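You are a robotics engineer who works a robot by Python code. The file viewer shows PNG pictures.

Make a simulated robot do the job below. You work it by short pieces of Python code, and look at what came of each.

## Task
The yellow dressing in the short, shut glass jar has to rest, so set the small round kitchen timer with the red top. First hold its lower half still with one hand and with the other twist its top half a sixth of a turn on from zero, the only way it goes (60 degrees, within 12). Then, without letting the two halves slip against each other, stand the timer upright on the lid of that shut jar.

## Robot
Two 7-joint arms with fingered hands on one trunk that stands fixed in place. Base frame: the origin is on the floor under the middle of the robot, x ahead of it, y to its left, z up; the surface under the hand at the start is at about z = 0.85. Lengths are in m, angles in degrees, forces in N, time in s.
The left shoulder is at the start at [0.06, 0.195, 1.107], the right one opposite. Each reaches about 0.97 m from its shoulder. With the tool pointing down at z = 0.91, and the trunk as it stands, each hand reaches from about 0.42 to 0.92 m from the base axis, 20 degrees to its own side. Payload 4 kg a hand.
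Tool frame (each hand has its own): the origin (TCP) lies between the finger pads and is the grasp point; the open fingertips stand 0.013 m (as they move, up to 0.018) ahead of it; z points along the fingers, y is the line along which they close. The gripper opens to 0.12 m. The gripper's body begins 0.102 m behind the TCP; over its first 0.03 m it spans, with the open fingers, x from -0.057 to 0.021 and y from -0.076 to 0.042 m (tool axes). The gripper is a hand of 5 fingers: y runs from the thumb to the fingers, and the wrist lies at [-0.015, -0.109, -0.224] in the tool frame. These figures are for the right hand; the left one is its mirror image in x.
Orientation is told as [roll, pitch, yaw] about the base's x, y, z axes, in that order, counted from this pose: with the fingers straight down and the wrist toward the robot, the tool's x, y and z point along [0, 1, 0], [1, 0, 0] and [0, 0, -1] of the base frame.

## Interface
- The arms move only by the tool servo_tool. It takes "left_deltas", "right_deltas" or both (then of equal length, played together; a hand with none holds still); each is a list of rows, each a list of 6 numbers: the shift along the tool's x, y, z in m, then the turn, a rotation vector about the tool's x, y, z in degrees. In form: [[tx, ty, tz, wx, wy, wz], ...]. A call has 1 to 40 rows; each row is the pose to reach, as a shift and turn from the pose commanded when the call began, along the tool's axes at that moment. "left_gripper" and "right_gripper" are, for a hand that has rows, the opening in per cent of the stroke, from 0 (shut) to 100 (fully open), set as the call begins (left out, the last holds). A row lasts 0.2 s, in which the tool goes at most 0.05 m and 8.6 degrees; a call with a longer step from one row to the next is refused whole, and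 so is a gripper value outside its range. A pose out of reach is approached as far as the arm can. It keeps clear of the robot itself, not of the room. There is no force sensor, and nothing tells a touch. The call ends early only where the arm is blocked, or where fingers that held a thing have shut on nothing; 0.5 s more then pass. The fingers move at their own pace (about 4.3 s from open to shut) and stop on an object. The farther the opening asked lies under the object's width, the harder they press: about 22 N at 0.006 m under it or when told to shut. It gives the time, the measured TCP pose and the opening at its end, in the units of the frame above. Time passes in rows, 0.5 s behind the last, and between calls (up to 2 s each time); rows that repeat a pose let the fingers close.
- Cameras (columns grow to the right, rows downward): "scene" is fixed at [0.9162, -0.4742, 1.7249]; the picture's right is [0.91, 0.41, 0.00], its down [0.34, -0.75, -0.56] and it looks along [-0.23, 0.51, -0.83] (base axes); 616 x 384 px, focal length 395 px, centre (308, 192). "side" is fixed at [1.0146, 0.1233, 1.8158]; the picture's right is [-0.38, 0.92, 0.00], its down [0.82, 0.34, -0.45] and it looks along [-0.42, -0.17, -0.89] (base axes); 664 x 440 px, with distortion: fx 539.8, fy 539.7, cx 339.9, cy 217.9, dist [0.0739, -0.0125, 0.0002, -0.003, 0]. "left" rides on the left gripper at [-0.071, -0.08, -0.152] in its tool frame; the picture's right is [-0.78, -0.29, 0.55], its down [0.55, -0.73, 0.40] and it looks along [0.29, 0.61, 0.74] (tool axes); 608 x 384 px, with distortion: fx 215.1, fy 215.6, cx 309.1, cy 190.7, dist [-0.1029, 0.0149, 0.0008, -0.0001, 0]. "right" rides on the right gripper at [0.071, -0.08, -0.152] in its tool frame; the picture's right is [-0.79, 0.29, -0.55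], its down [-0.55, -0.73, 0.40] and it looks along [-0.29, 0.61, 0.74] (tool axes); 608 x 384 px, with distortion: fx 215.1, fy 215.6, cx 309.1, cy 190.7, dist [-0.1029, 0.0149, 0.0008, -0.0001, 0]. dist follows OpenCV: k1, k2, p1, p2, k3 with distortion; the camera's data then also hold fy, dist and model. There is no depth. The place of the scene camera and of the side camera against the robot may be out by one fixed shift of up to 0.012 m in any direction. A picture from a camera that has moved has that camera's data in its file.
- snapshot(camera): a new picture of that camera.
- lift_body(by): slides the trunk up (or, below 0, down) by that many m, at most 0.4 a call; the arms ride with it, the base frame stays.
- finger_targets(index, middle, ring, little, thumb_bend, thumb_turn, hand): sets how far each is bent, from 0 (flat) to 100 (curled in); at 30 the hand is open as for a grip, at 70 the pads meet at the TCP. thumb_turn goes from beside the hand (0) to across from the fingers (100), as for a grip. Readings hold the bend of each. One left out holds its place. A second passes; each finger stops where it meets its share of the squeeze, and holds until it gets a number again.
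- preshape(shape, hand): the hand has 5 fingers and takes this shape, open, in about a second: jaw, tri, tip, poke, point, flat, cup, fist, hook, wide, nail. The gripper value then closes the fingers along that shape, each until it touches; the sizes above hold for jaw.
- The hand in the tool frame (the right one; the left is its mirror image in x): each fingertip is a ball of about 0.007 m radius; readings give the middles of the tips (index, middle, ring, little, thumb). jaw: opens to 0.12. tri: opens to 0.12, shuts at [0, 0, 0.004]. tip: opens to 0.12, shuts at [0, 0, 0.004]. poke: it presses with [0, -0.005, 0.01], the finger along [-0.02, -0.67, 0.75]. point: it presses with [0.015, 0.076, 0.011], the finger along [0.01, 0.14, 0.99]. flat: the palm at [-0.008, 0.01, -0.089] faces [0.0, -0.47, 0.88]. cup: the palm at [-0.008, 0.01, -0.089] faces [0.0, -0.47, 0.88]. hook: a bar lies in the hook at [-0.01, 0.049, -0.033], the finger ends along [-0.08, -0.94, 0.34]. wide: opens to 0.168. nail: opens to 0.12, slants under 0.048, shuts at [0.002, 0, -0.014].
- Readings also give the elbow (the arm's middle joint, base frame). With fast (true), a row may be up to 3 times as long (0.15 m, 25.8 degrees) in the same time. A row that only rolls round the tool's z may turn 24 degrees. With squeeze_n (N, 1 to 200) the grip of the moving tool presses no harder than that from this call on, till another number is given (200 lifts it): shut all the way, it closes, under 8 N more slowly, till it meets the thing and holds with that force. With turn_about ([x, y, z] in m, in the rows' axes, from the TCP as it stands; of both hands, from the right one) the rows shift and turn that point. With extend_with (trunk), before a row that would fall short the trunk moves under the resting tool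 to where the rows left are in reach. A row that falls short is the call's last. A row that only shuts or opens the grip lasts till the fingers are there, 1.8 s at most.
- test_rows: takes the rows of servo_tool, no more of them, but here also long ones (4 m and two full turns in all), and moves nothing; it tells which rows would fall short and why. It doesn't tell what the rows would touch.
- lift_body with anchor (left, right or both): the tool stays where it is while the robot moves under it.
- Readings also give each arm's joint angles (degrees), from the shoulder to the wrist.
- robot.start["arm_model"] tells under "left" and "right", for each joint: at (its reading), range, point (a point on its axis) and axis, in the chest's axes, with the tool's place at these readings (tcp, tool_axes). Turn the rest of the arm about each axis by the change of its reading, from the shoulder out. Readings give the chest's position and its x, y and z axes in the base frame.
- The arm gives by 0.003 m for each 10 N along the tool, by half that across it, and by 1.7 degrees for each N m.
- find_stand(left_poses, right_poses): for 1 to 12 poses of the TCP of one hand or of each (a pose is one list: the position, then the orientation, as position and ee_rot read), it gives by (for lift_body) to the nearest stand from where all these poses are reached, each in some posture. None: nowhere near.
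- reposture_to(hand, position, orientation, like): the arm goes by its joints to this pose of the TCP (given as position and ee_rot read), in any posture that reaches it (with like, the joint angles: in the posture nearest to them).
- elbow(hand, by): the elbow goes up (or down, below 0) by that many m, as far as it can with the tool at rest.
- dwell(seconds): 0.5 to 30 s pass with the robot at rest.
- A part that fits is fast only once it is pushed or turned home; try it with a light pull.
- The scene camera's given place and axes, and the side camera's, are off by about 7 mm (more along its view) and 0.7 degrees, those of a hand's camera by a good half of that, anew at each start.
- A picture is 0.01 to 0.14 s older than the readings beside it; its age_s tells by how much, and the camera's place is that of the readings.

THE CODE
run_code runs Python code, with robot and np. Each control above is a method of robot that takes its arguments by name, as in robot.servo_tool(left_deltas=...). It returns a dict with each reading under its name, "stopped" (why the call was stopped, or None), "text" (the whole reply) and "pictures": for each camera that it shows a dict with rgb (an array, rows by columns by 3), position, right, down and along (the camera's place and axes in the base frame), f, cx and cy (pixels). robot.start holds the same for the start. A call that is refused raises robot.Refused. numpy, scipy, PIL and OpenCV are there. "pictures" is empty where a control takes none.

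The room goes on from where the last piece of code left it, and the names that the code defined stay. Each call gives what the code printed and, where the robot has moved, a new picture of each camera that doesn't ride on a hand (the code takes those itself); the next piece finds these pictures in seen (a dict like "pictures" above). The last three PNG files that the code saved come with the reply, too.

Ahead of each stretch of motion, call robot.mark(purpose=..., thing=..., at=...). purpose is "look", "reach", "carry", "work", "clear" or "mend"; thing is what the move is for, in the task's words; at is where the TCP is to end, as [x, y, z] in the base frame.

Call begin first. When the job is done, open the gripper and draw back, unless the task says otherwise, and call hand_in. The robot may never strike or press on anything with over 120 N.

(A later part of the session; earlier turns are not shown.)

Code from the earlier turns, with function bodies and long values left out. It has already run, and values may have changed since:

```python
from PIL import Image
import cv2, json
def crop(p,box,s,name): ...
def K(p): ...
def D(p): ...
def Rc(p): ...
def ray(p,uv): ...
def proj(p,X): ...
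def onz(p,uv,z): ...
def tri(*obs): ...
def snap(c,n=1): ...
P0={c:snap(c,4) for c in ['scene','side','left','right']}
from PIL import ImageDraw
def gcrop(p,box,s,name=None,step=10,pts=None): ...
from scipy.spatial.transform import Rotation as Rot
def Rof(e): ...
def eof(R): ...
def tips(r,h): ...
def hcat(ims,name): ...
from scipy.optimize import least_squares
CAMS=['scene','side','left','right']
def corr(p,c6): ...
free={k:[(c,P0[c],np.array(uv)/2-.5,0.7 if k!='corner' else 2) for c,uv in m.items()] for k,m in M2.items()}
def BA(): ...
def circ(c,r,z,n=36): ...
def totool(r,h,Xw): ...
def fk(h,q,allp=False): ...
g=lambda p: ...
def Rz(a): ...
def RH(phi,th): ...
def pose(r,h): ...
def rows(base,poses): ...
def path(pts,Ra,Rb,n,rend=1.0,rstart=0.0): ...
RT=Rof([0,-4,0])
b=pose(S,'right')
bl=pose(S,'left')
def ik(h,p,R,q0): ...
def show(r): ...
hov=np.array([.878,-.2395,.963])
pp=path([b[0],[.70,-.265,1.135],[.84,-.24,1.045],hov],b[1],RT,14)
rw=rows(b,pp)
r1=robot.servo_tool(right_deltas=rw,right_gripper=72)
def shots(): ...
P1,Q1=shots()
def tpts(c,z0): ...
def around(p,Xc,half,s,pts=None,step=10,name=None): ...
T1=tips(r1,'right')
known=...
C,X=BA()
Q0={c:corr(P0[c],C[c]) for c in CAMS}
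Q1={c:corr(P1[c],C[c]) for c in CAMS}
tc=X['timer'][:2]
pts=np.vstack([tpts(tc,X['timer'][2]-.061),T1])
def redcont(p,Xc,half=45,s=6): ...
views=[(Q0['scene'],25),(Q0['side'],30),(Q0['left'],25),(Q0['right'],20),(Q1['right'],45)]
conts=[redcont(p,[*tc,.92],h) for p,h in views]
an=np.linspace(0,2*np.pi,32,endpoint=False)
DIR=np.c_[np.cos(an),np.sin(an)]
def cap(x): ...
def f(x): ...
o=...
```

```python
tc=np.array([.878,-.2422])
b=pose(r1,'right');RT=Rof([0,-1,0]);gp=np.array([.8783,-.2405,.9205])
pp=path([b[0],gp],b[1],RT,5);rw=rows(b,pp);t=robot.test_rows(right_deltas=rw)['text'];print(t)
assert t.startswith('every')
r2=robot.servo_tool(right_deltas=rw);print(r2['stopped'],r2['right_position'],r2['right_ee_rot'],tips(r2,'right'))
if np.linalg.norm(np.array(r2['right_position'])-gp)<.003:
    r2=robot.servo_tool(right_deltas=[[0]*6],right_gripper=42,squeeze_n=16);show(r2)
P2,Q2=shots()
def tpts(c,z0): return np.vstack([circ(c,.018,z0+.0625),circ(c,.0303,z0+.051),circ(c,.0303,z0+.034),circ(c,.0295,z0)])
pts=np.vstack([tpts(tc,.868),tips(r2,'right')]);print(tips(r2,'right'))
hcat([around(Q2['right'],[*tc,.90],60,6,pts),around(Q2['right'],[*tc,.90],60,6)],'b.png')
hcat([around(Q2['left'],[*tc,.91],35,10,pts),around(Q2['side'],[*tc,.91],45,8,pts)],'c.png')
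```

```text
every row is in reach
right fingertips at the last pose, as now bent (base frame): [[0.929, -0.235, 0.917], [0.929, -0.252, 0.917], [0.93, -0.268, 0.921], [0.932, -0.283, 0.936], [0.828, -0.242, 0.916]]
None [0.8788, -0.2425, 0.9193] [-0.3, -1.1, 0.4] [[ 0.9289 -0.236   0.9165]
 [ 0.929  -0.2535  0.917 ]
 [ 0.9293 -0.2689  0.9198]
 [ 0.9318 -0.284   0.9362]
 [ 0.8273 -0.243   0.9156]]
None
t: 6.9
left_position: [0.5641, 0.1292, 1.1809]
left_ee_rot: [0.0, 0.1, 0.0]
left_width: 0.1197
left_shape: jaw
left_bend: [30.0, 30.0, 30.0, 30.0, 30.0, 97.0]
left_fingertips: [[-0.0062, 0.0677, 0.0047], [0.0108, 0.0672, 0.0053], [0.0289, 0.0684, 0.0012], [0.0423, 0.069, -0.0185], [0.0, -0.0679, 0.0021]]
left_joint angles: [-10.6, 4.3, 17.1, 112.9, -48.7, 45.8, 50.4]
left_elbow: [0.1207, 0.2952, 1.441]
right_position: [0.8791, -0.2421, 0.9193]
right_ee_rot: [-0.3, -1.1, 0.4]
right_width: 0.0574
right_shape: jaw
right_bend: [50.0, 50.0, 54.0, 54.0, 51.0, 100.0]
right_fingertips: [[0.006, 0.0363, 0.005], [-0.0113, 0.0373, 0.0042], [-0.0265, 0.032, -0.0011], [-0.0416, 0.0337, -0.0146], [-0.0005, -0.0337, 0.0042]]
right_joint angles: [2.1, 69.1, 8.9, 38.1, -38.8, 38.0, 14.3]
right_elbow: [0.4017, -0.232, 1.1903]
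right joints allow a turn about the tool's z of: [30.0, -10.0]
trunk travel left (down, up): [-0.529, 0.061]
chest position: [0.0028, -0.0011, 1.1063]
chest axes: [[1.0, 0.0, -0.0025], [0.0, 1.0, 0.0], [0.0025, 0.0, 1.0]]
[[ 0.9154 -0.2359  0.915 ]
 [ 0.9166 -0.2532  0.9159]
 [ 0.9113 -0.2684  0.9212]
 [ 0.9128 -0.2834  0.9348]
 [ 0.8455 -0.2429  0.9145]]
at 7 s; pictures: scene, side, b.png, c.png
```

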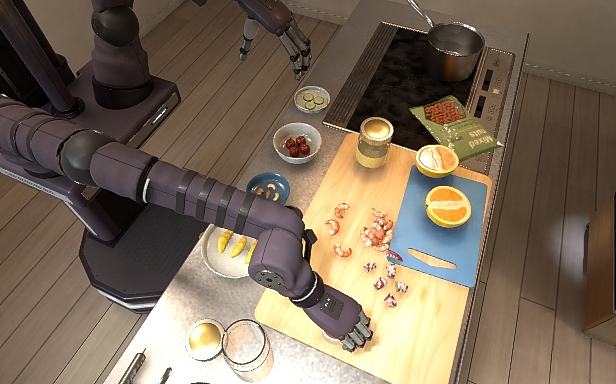

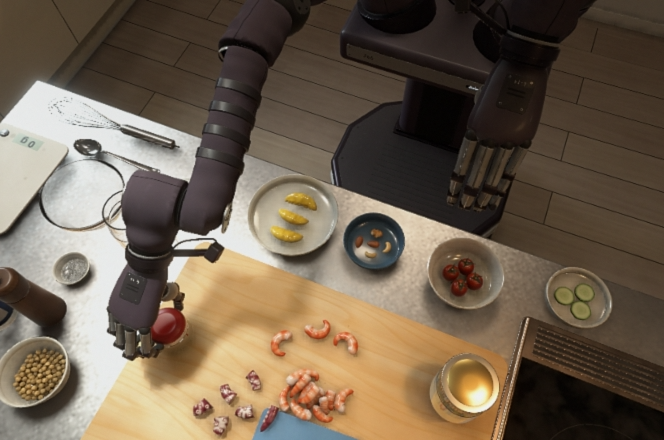

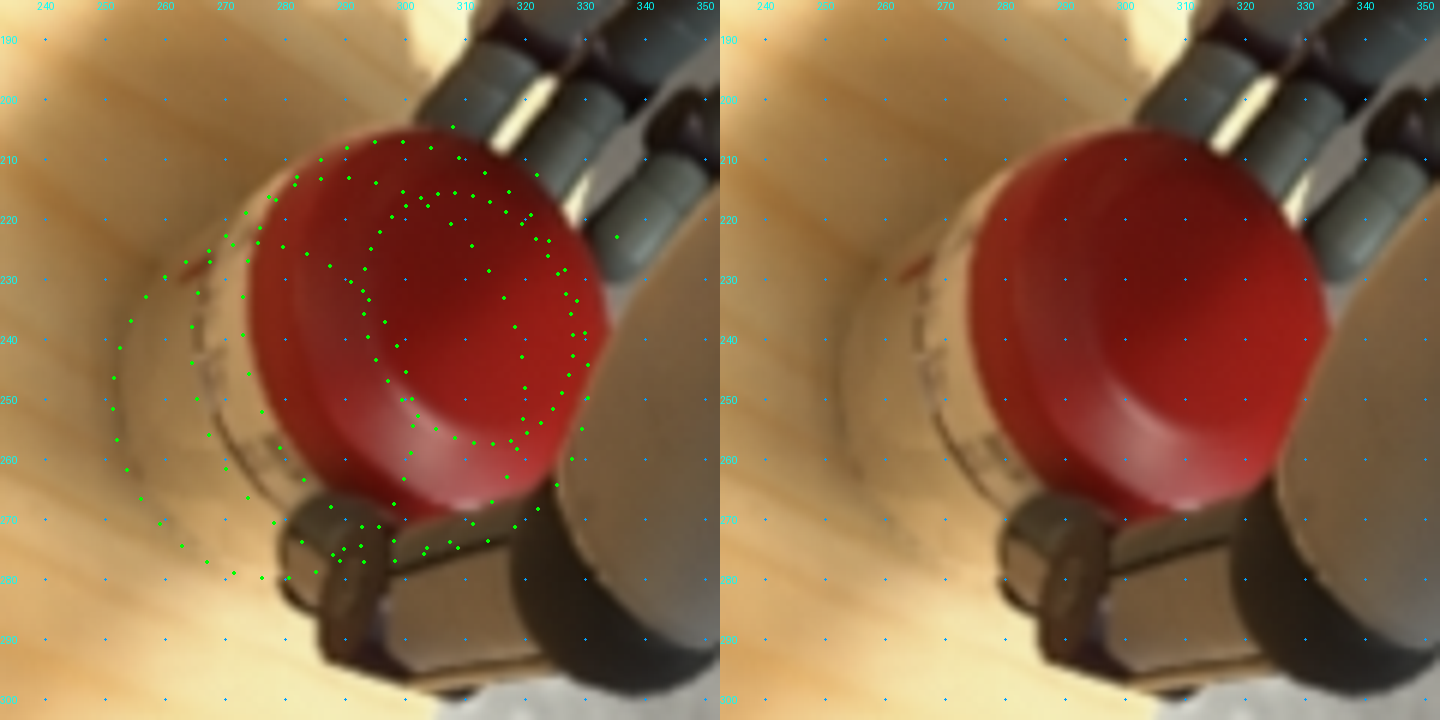

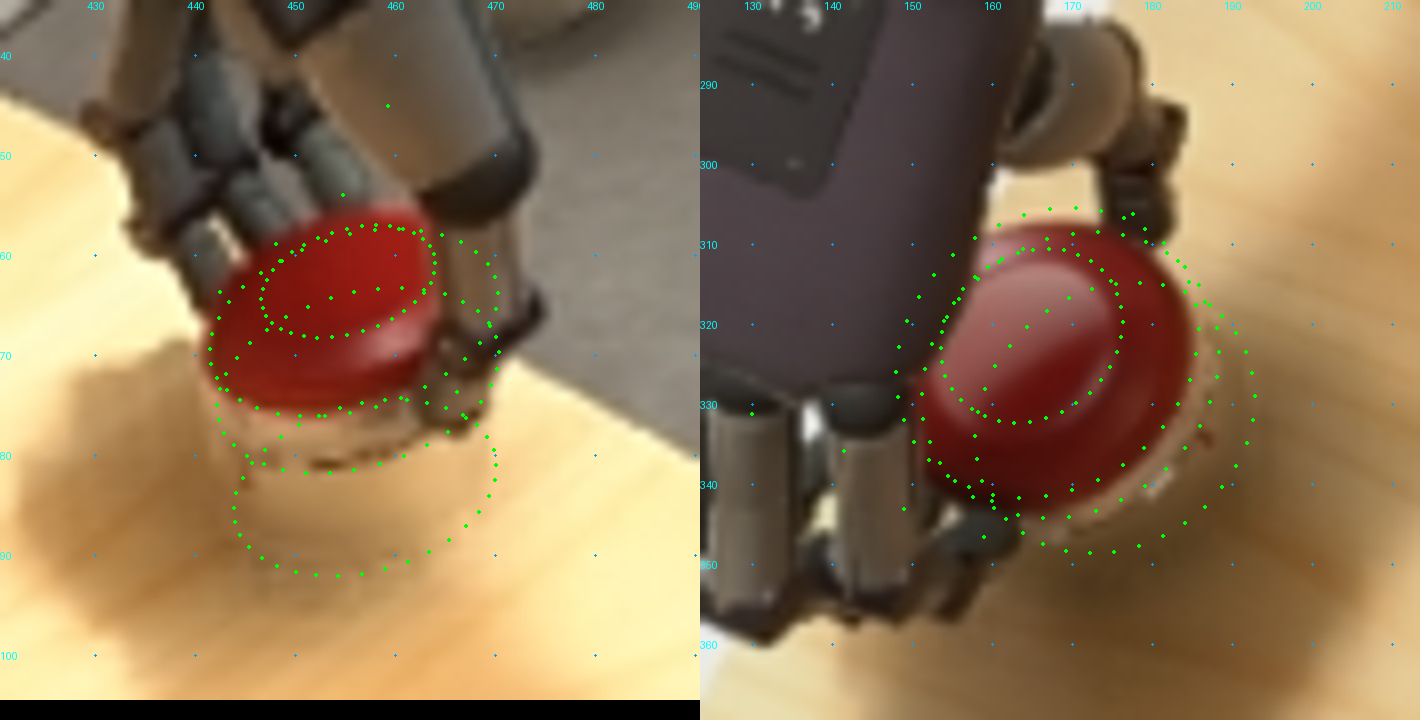

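```python
b=pose(r2,'right');bl=pose(r2,'left')
tbR=totool(r2,'right',[.881,-.243,.868]);print(tbR)
W=np.array([.73,-.03,1.04]);RT2=Rz(35)@b[1];pT=W-RT2@tbR
RL=RH(-45,0);pre=W+[0,0,.02]-.07*RL[:,2]
n=20
pr=path([b[0],b[0]+[-.004,.003,.035],[.85,-.20,1.025],pT],b[1],RT2,n,rstart=.1)
pl=path([bl[0],[.60,.10,1.115],pre],bl[1],RL,n)
rr,rl=rows(b,pr),rows(bl,pl)
def steps(base,ps):
    a=[base]+ps;return max(np.linalg.norm(x[0]-y[0]) for x,y in zip(a,a[1:])),max(np.degrees(Rot.from_matrix(x[1].T@y[1]).magnitude()) for x,y in zip(a,a[1:]))
print(steps(b,pr),steps(bl,pl));print(np.array([p for p,_ in pr[:6]]))
t=robot.test_rows(right_deltas=rr,left_deltas=rl)['text'];print(t);assert t.startswith('every')
robot.mark(purpose='carry',thing='kitchen timer',at=[float(v) for v in pT])
r3=robot.servo_tool(right_deltas=rr,left_deltas=rl,left_gripper=75);show(r3)
P3,Q3=shots()
def tmodel(base,R=np.eye(3)): return tpts((0,0),0)@R.T+base
p3,R3=pose(r3,'right');Wb=p3+R3@tbR;Rt=R3@b[1].T;print(Wb,Rt[:,2])
pts=np.vstack([tmodel(Wb,Rt),tips(r3,'right'),tips(r3,'left')]);mid=Wb+[0,0,.03]
hcat([around(Q3['left'],mid,50,7,pts),around(Q3['left'],mid,50,7,step=0)],'a.png')
hcat([around(Q3['right'],mid,70,5,pts),around(Q3['right'],mid,60,6)],'b.png')
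hcat([around(Q3['scene'],mid,70,5,pts),around(Q3['side'],mid,90,4,pts)],'c.png')
```

```text
[-0.0006  0.0009  0.0513]
(np.float64(0.022493420842224682), np.float64(2.61819444444446)) (np.float64(0.013611555582743394), np.float64(6.628606188796175))
[[ 0.8785 -0.2419  0.9261]
 [ 0.8775 -0.2413  0.9361]
 [ 0.8759 -0.24    0.9488]
 [ 0.8734 -0.2369  0.9636]
 [ 0.8694 -0.231   0.9796]
 [ 0.8639 -0.2222  0.9963]]
every row is in reach
left fingertips at the last pose, as now bent (base frame): [[0.73, 0.063, 1.067], [0.73, 0.063, 1.05], [0.727, 0.067, 1.033], [0.715, 0.081, 1.018], [0.633, -0.029, 1.061]]
right fingertips at the last pose, as now bent (base frame): [[0.754, -0.004, 1.088], [0.765, -0.017, 1.089], [0.77, -0.033, 1.093], [0.78, -0.044, 1.108], [0.701, -0.049, 1.088]]
None
t: 14.3
left_position: [0.6794, 0.0183, 1.0613]
left_ee_rot: [-90.0, 0.0, 45.0]
left_width: 0.0894
left_shape: jaw
left_bend: [40.0, 40.0, 40.0, 40.0, 40.0, 99.0]
left_fingertips: [[-0.0058, 0.0521, 0.005], [0.0109, 0.0527, 0.0047], [0.0272, 0.053, -0.0003], [0.0425, 0.0563, -0.0161], [-0.0006, -0.0531, 0.0037]]
left_joint angles: [-45.6, 49.4, -29.4, 121.8, 16.7, -69.0, 87.5]
left_elbow: [0.2758, 0.0837, 1.3649]
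right_position: [0.7275, -0.0306, 1.0924]
right_ee_rot: [-0.2, -0.8, 35.2]
right_width: 0.0549
right_shape: jaw
right_bend: [50.0, 50.0, 54.0, 54.0, 53.0, 100.0]
right_fingertips: [[0.006, 0.0363, 0.005], [-0.0109, 0.0369, 0.0051], [-0.0266, 0.0322, -0.0005], [-0.0416, 0.0337, -0.0146], [-0.0005, -0.0337, 0.0042]]
right_joint angles: [-7.2, 38.8, 21.4, 76.6, -32.5, 40.2, 0.1]
right_elbow: [0.3053, -0.2394, 1.3585]
left joints allow a turn about the tool's z of: [110.0, -240.0]
right joints allow a turn about the tool's z of: [110.0, -50.0]
trunk travel left (down, up): [-0.529, 0.061]
chest position: [0.0028, -0.0014, 1.1063]
chest axes: [[1.0, 0.0, -0.0025], [0.0, 1.0, 0.0003], [0.0025, -0.0003, 1.0]]
[ 0.7293 -0.0303  1.0411] [0.0053 0.0016 1.    ]
at 14 s; pictures: scene, side, a.png, b.png, c.png
```

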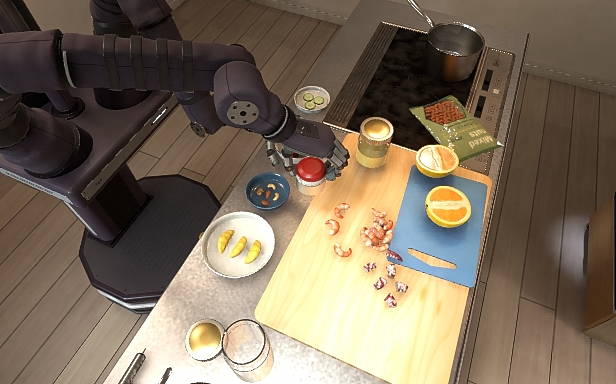

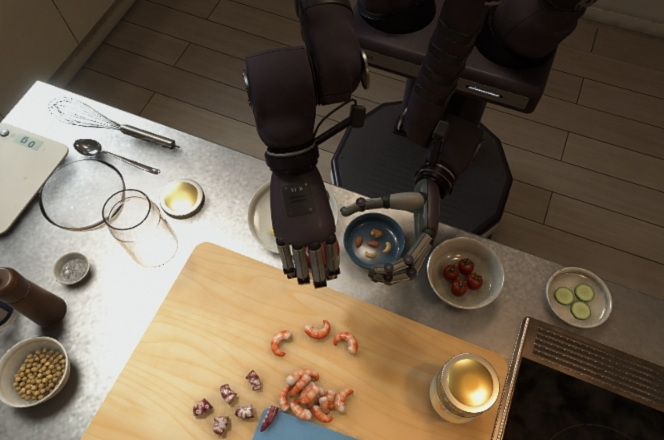

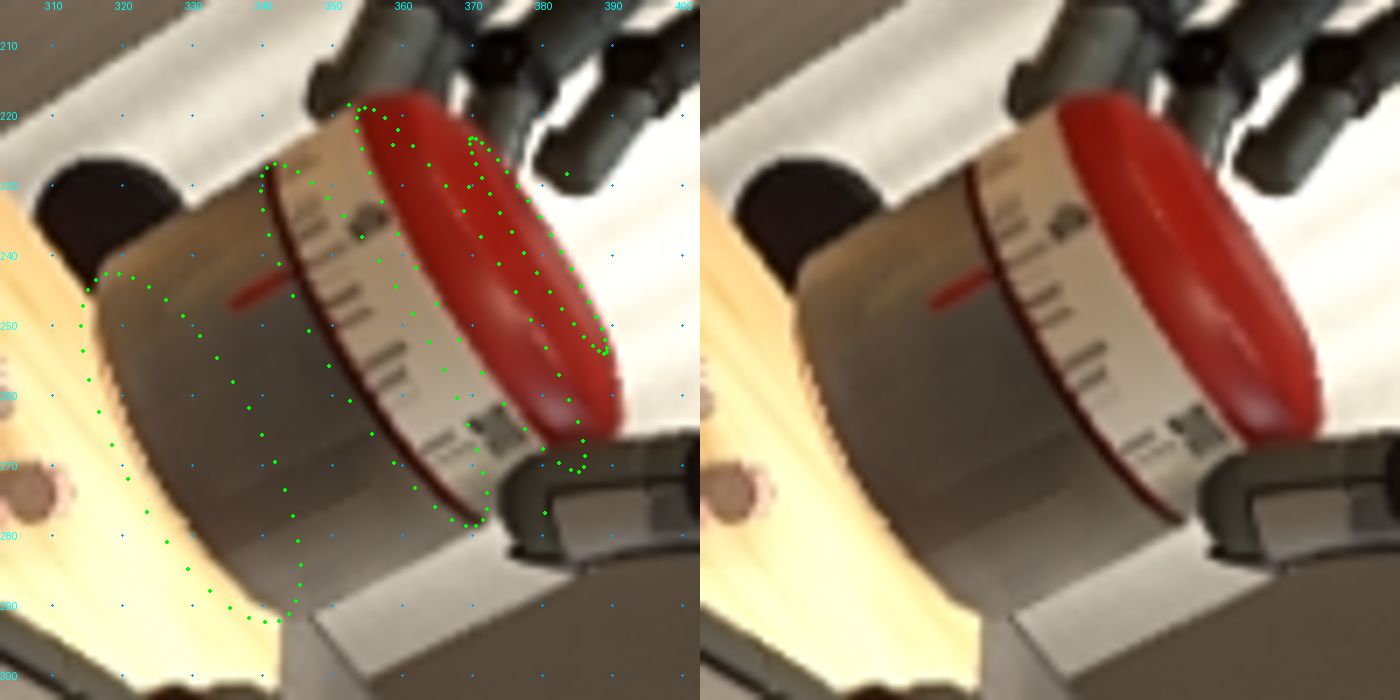

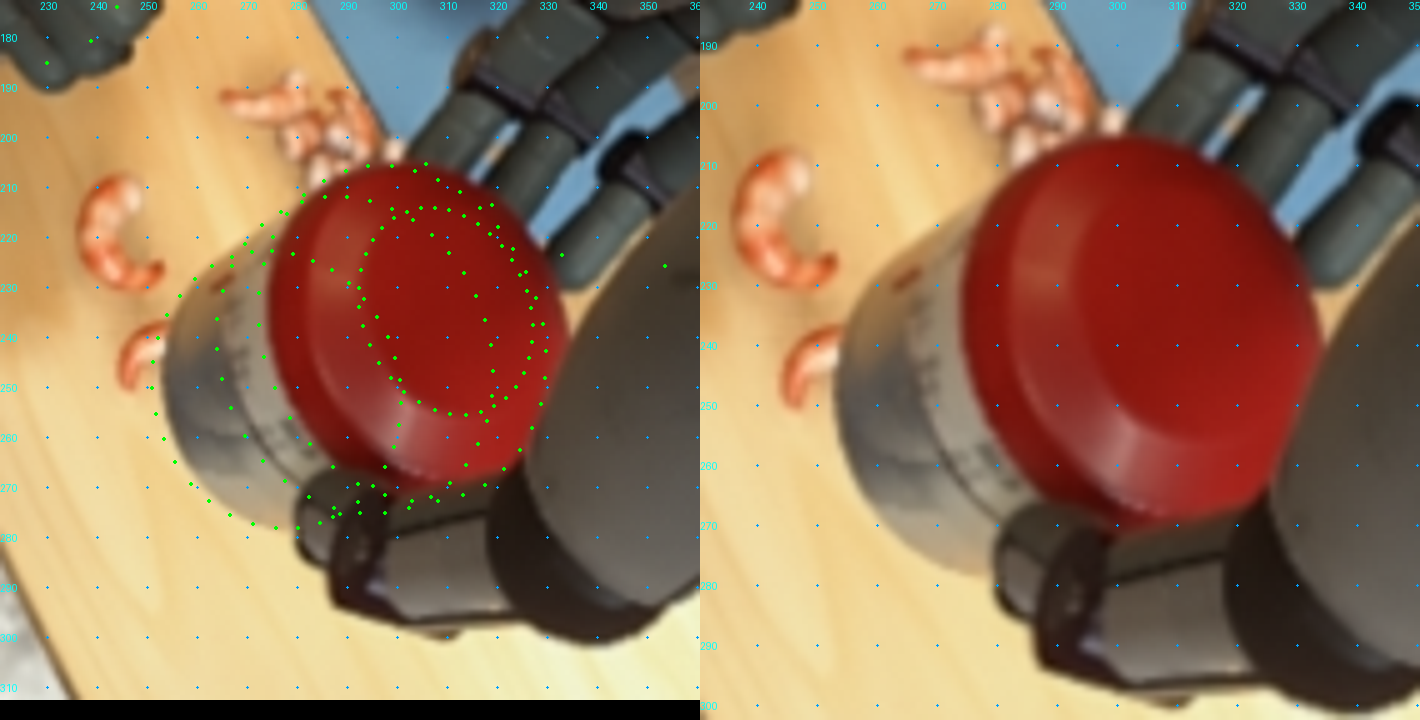

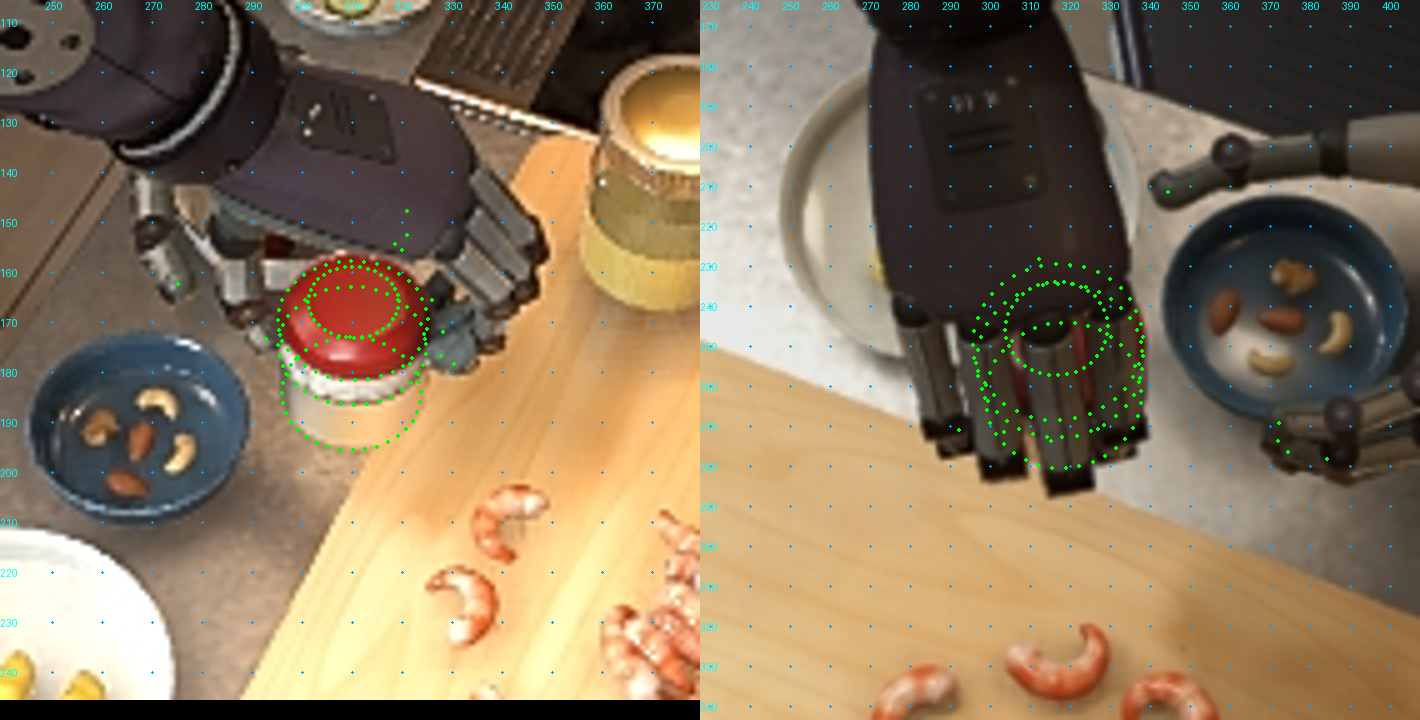

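```python
def unwrap(p,base,R,a0,a1,h0=-.005,h1=.065,r=.0302,name=None,k=16000):
    A=np.radians(np.arange(a0,a1,np.degrees(1/(k*r))));H=np.arange(h1,h0,-1/k)
    aa,hh=np.meshgrid(A,H);Xs=np.c_[r*np.cos(aa.ravel()),r*np.sin(aa.ravel()),hh.ravel()]@R.T+base
    Xc=(Xs-p['position'])@Rc(p).T;x=Xc[:,0]/Xc[:,2];y=Xc[:,1]/Xc[:,2];k1,k2,p1,p2,k3=D(p);q=x*x+y*y;m=1+k1*q+k2*q*q
    u=(x*m+2*p1*x*y+p2*(q+2*x*x))*p['f']+p['cx'];v=(y*m+p1*(q+2*y*y)+2*p2*x*y)*p.get('fy',p['f'])+p['cy']
    im=Image.fromarray(cv2.remap(p['rgb'],u.reshape(aa.shape).astype(np.float32),v.reshape(aa.shape).astype(np.float32),cv2.INTER_LANCZOS4));d=ImageDraw.Draw(im)
    for a in range(int(np.ceil(a0/10))*10,int(a1),10): xx=np.radians(a-a0)*k*r;d.line((xx,0,xx,10),fill=(0,255,255));d.line((xx,im.height-10,xx,im.height),fill=(0,255,255));d.text((xx+2,0),str(a),fill=(0,255,255))
    for h in range(0,65,5): yy=(h1-h/1000)*k;d.line((0,yy,10,yy),fill=(0,255,255));d.text((12,yy-5),str(h),fill=(0,255,255))
    if name: im.save(name)
    return im
im=unwrap(Q3['left'],Wb,Rt,85,225,name='a.png')
hcat([im.resize((im.width//4,im.height//4),Image.LANCZOS),gcrop(Q3['left'],(360,252,386,278),20,step=0).rotate(55,Image.BICUBIC)],'b.png')
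gcrop(Q3['left'],(0,0,608,384),2,'c.png',0,proj(Q3['left'],tips(r3,'left')))
```

```text
at 14 s; pictures: a.png, b.png, c.png
```

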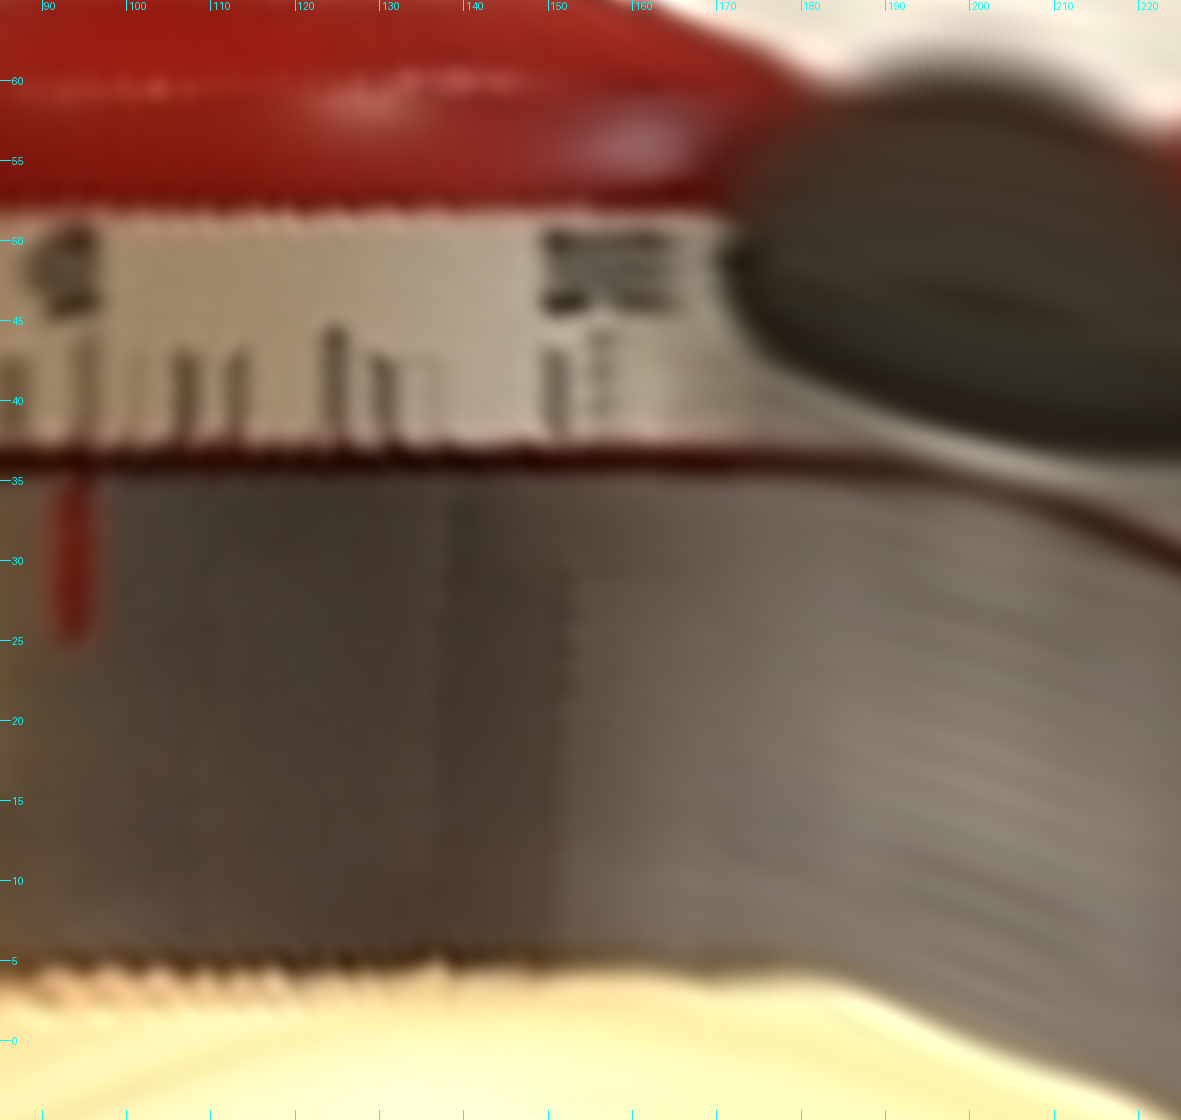

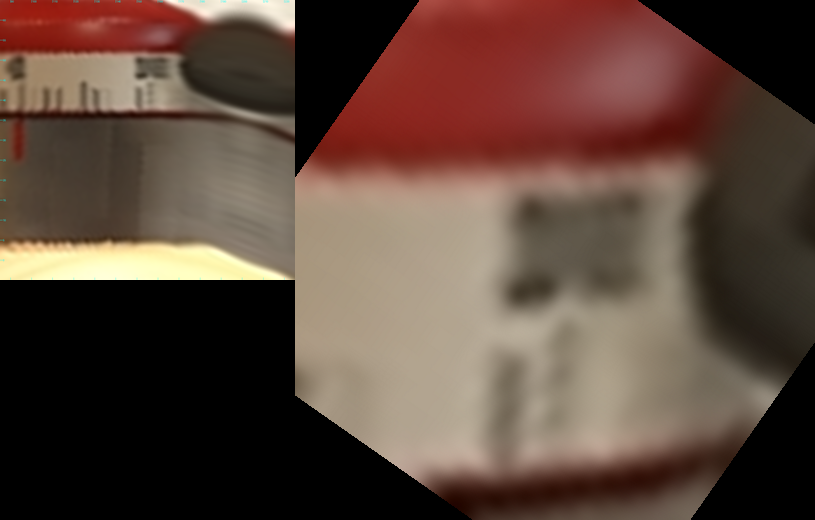

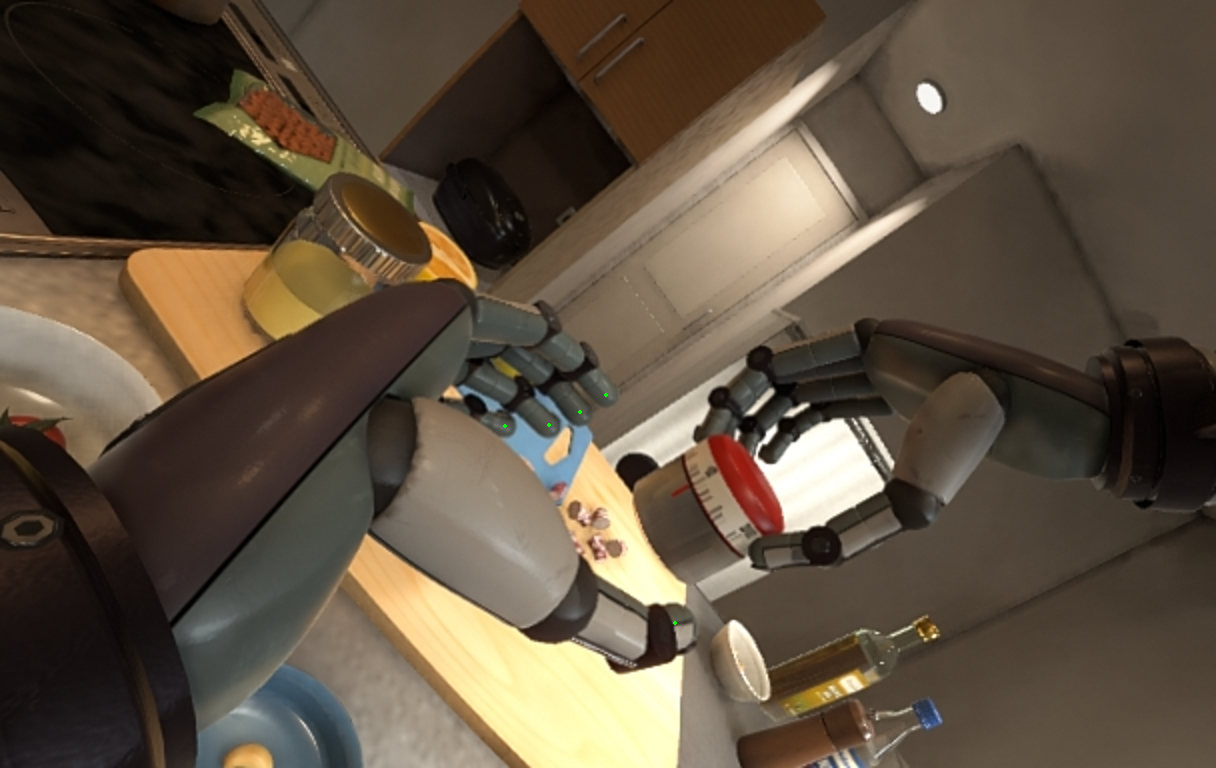

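```python
bl=pose(r3,'left');gl=np.array([.7271,-.0276,1.064])
pl=path([bl[0],gl],bl[1],RL,6)
robot.mark(purpose='reach',thing='lower half of the kitchen timer',at=[float(v) for v in gl])
r4=robot.servo_tool(left_deltas=rows(bl,pl));show(r4)
P4,Q4=shots();Wb=np.array([.730,-.0297,1.043])
def views4(Q,r,base,R=np.eye(3)):
    pts=np.vstack([tmodel(base,R),tips(r,'right'),tips(r,'left')]);mid=base+[0,0,.03]
    hcat([around(Q['left'],mid,72,5,pts),around(Q['left'],mid,72,5,step=0)],'a.png')
    hcat([around(Q['right'],mid,72,5,pts),around(Q['scene'],mid,45,8,pts)],'b.png')
views4(Q4,r4,Wb);unwrap(Q4['left'],Wb,np.eye(3),100,235,name='c.png',k=10000)
print(tips(r4,'left'),tips(r4,'right'),totool(r4,'left',Wb))
```

```text
None
t: 15.9
left_position: [0.7272, -0.0257, 1.0647]
left_ee_rot: [-90.0, 0.0, 45.0]
left_width: 0.0894
left_shape: jaw
left_bend: [40.0, 40.0, 40.0, 40.0, 40.0, 99.0]
left_fingertips: [[-0.0058, 0.0521, 0.005], [0.0109, 0.0527, 0.0047], [0.0272, 0.053, -0.0003], [0.0425, 0.0563, -0.0161], [-0.0006, -0.0531, 0.0037]]
left_joint angles: [-45.8, 54.3, -28.1, 109.3, 21.0, -61.1, 84.2]
left_elbow: [0.2854, 0.0619, 1.3444]
right_position: [0.7275, -0.0307, 1.0924]
right_ee_rot: [-0.3, -0.8, 35.2]
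right_width: 0.055
right_shape: jaw
right_bend: [51.0, 51.0, 54.0, 54.0, 53.0, 100.0]
right_fingertips: [[0.006, 0.0363, 0.005], [-0.0112, 0.0358, 0.0048], [-0.0266, 0.0322, -0.0005], [-0.0416, 0.0337, -0.0146], [0.0014, -0.0334, 0.0043]]
right_joint angles: [-7.2, 38.8, 21.3, 76.7, -32.5, 40.1, 0.1]
right_elbow: [0.3055, -0.2387, 1.3591]
left joints allow a turn about the tool's z of: [150.0, -230.0]
trunk travel left (down, up): [-0.529, 0.061]
chest position: [0.0029, -0.0016, 1.1066]
chest axes: [[1.0, 0.0, -0.0026], [0.0, 1.0, 0.0004], [0.0026, -0.0004, 1.0]]
[[ 0.7676  0.0076  1.0705]
 [ 0.7678  0.0082  1.0538]
 [ 0.7645  0.012   1.0375]
 [ 0.7556  0.0255  1.0222]
 [ 0.6923 -0.0659  1.0653]] [[ 0.7538 -0.0049  1.0879]
 [ 0.7633 -0.0192  1.0882]
 [ 0.7691 -0.0339  1.0935]
 [ 0.7788 -0.0453  1.1077]
 [ 0.6995 -0.0488  1.0876]] [ 0.0217 -0.0008  0.0048]
at 16 s; pictures: scene, side, a.png, b.png, c.png
```

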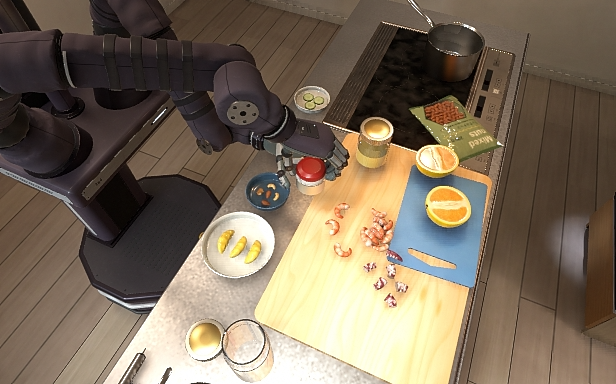

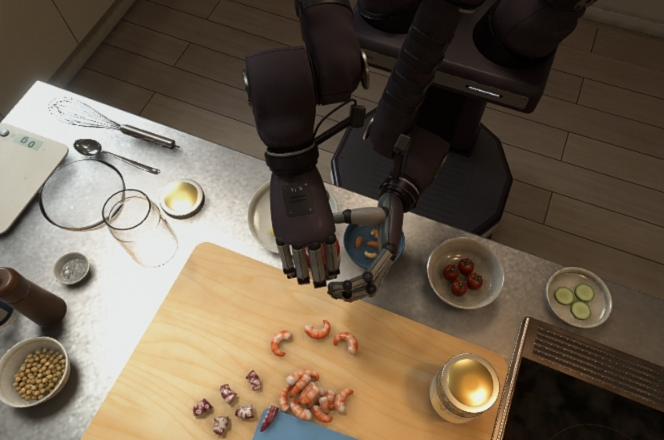

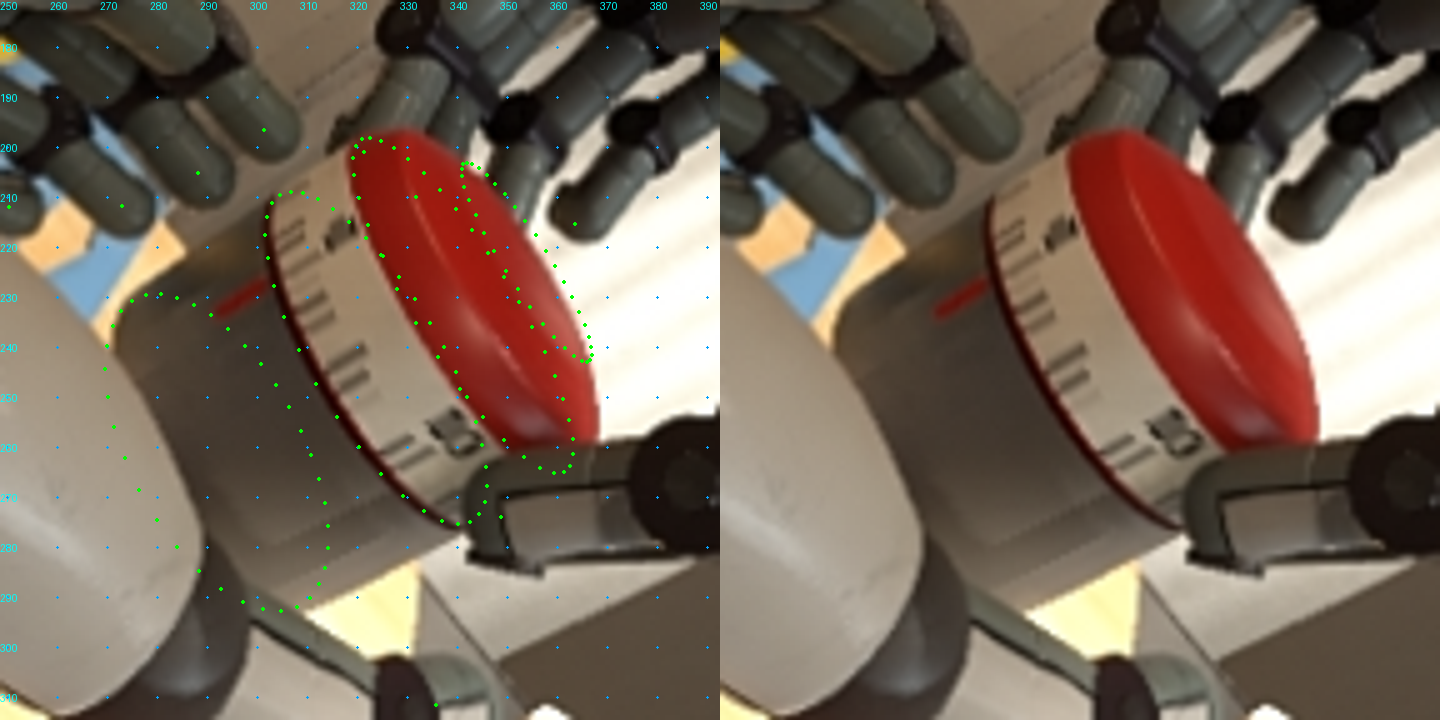

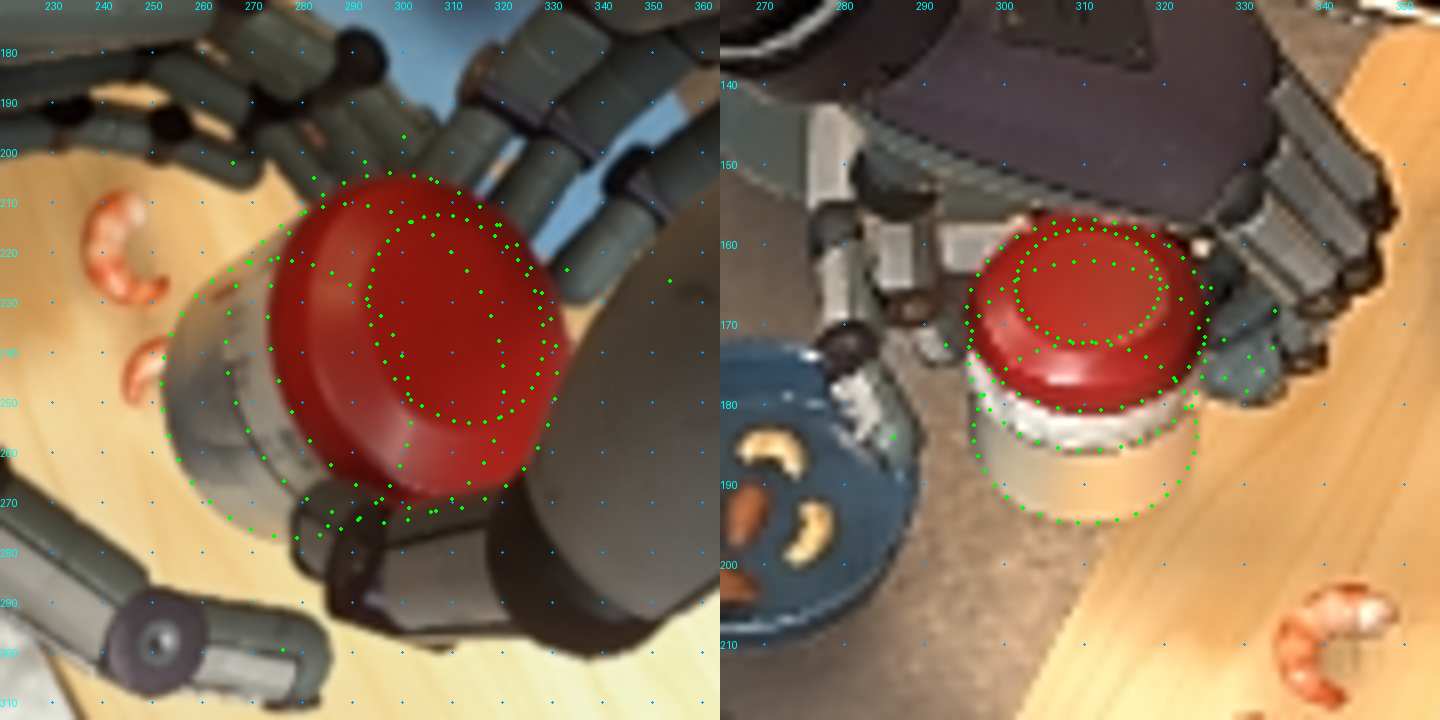

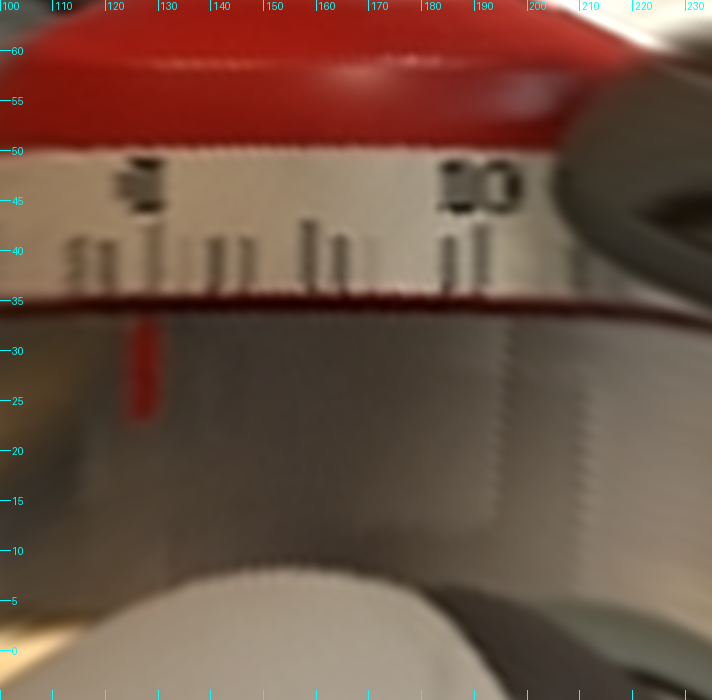

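```python
r=robot.finger_targets(ring=28,little=28,hand='left');print(r['left_bend'],r['left_fingertips'])
r5=robot.finger_targets(index=57,middle=57,thumb_bend=57,hand='left');show(r5)
P5,Q5=shots();views4(Q5,r5,Wb)
hcat([unwrap(Q5['left'],Wb,np.eye(3),100,235,k=10000),unwrap(Q5['left'],Wb,np.eye(3),175,207,h0=.04,h1=.053,k=22000),unwrap(Q4['left'],Wb,np.eye(3),175,207,h0=.04,h1=.053,k=22000)],'c.png')
```

```text
[40.0, 40.0, 28.0, 37.0, 40.0, 99.0] [[-0.0058, 0.0521, 0.005], [0.0109, 0.0527, 0.0047], [0.0284, 0.0713, -0.001], [0.0427, 0.0605, -0.0144], [-0.0006, -0.0531, 0.0037]]
None
t: 18.5
left_position: [0.7275, -0.0262, 1.0632]
left_ee_rot: [-90.1, -0.2, 45.1]
left_width: 0.0577
left_shape: fingers
left_bend: [53.0, 53.0, 28.0, 29.0, 45.0, 99.0]
left_fingertips: [[-0.0062, 0.0322, 0.0064], [0.0106, 0.0314, 0.0065], [0.0284, 0.0713, -0.001], [0.0444, 0.0696, -0.018], [-0.0017, -0.041, 0.0044]]
left_joint angles: [-45.8, 54.3, -28.1, 109.1, 21.1, -61.0, 84.2]
left_elbow: [0.2834, 0.062, 1.3438]
right_position: [0.7276, -0.031, 1.094]
right_ee_rot: [-0.3, -0.5, 35.1]
right_width: 0.0548
right_shape: jaw
right_bend: [51.0, 51.0, 54.0, 54.0, 53.0, 100.0]
right_fingertips: [[0.005, 0.0347, 0.0047], [-0.0112, 0.0358, 0.0048], [-0.0266, 0.0322, -0.0005], [-0.0416, 0.0337, -0.0146], [-0.0001, -0.0336, 0.003]]
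right_joint angles: [-7.2, 38.8, 21.3, 76.7, -32.5, 40.4, 0.1]
right_elbow: [0.3035, -0.2392, 1.3581]
trunk travel left (down, up): [-0.529, 0.061]
chest position: [0.0029, -0.0016, 1.1066]
chest axes: [[1.0, 0.0, -0.0026], [0.0, 1.0, 0.0004], [0.0026, -0.0004, 1.0]]
at 19 s; pictures: scene, side, a.png, b.png, c.png
```

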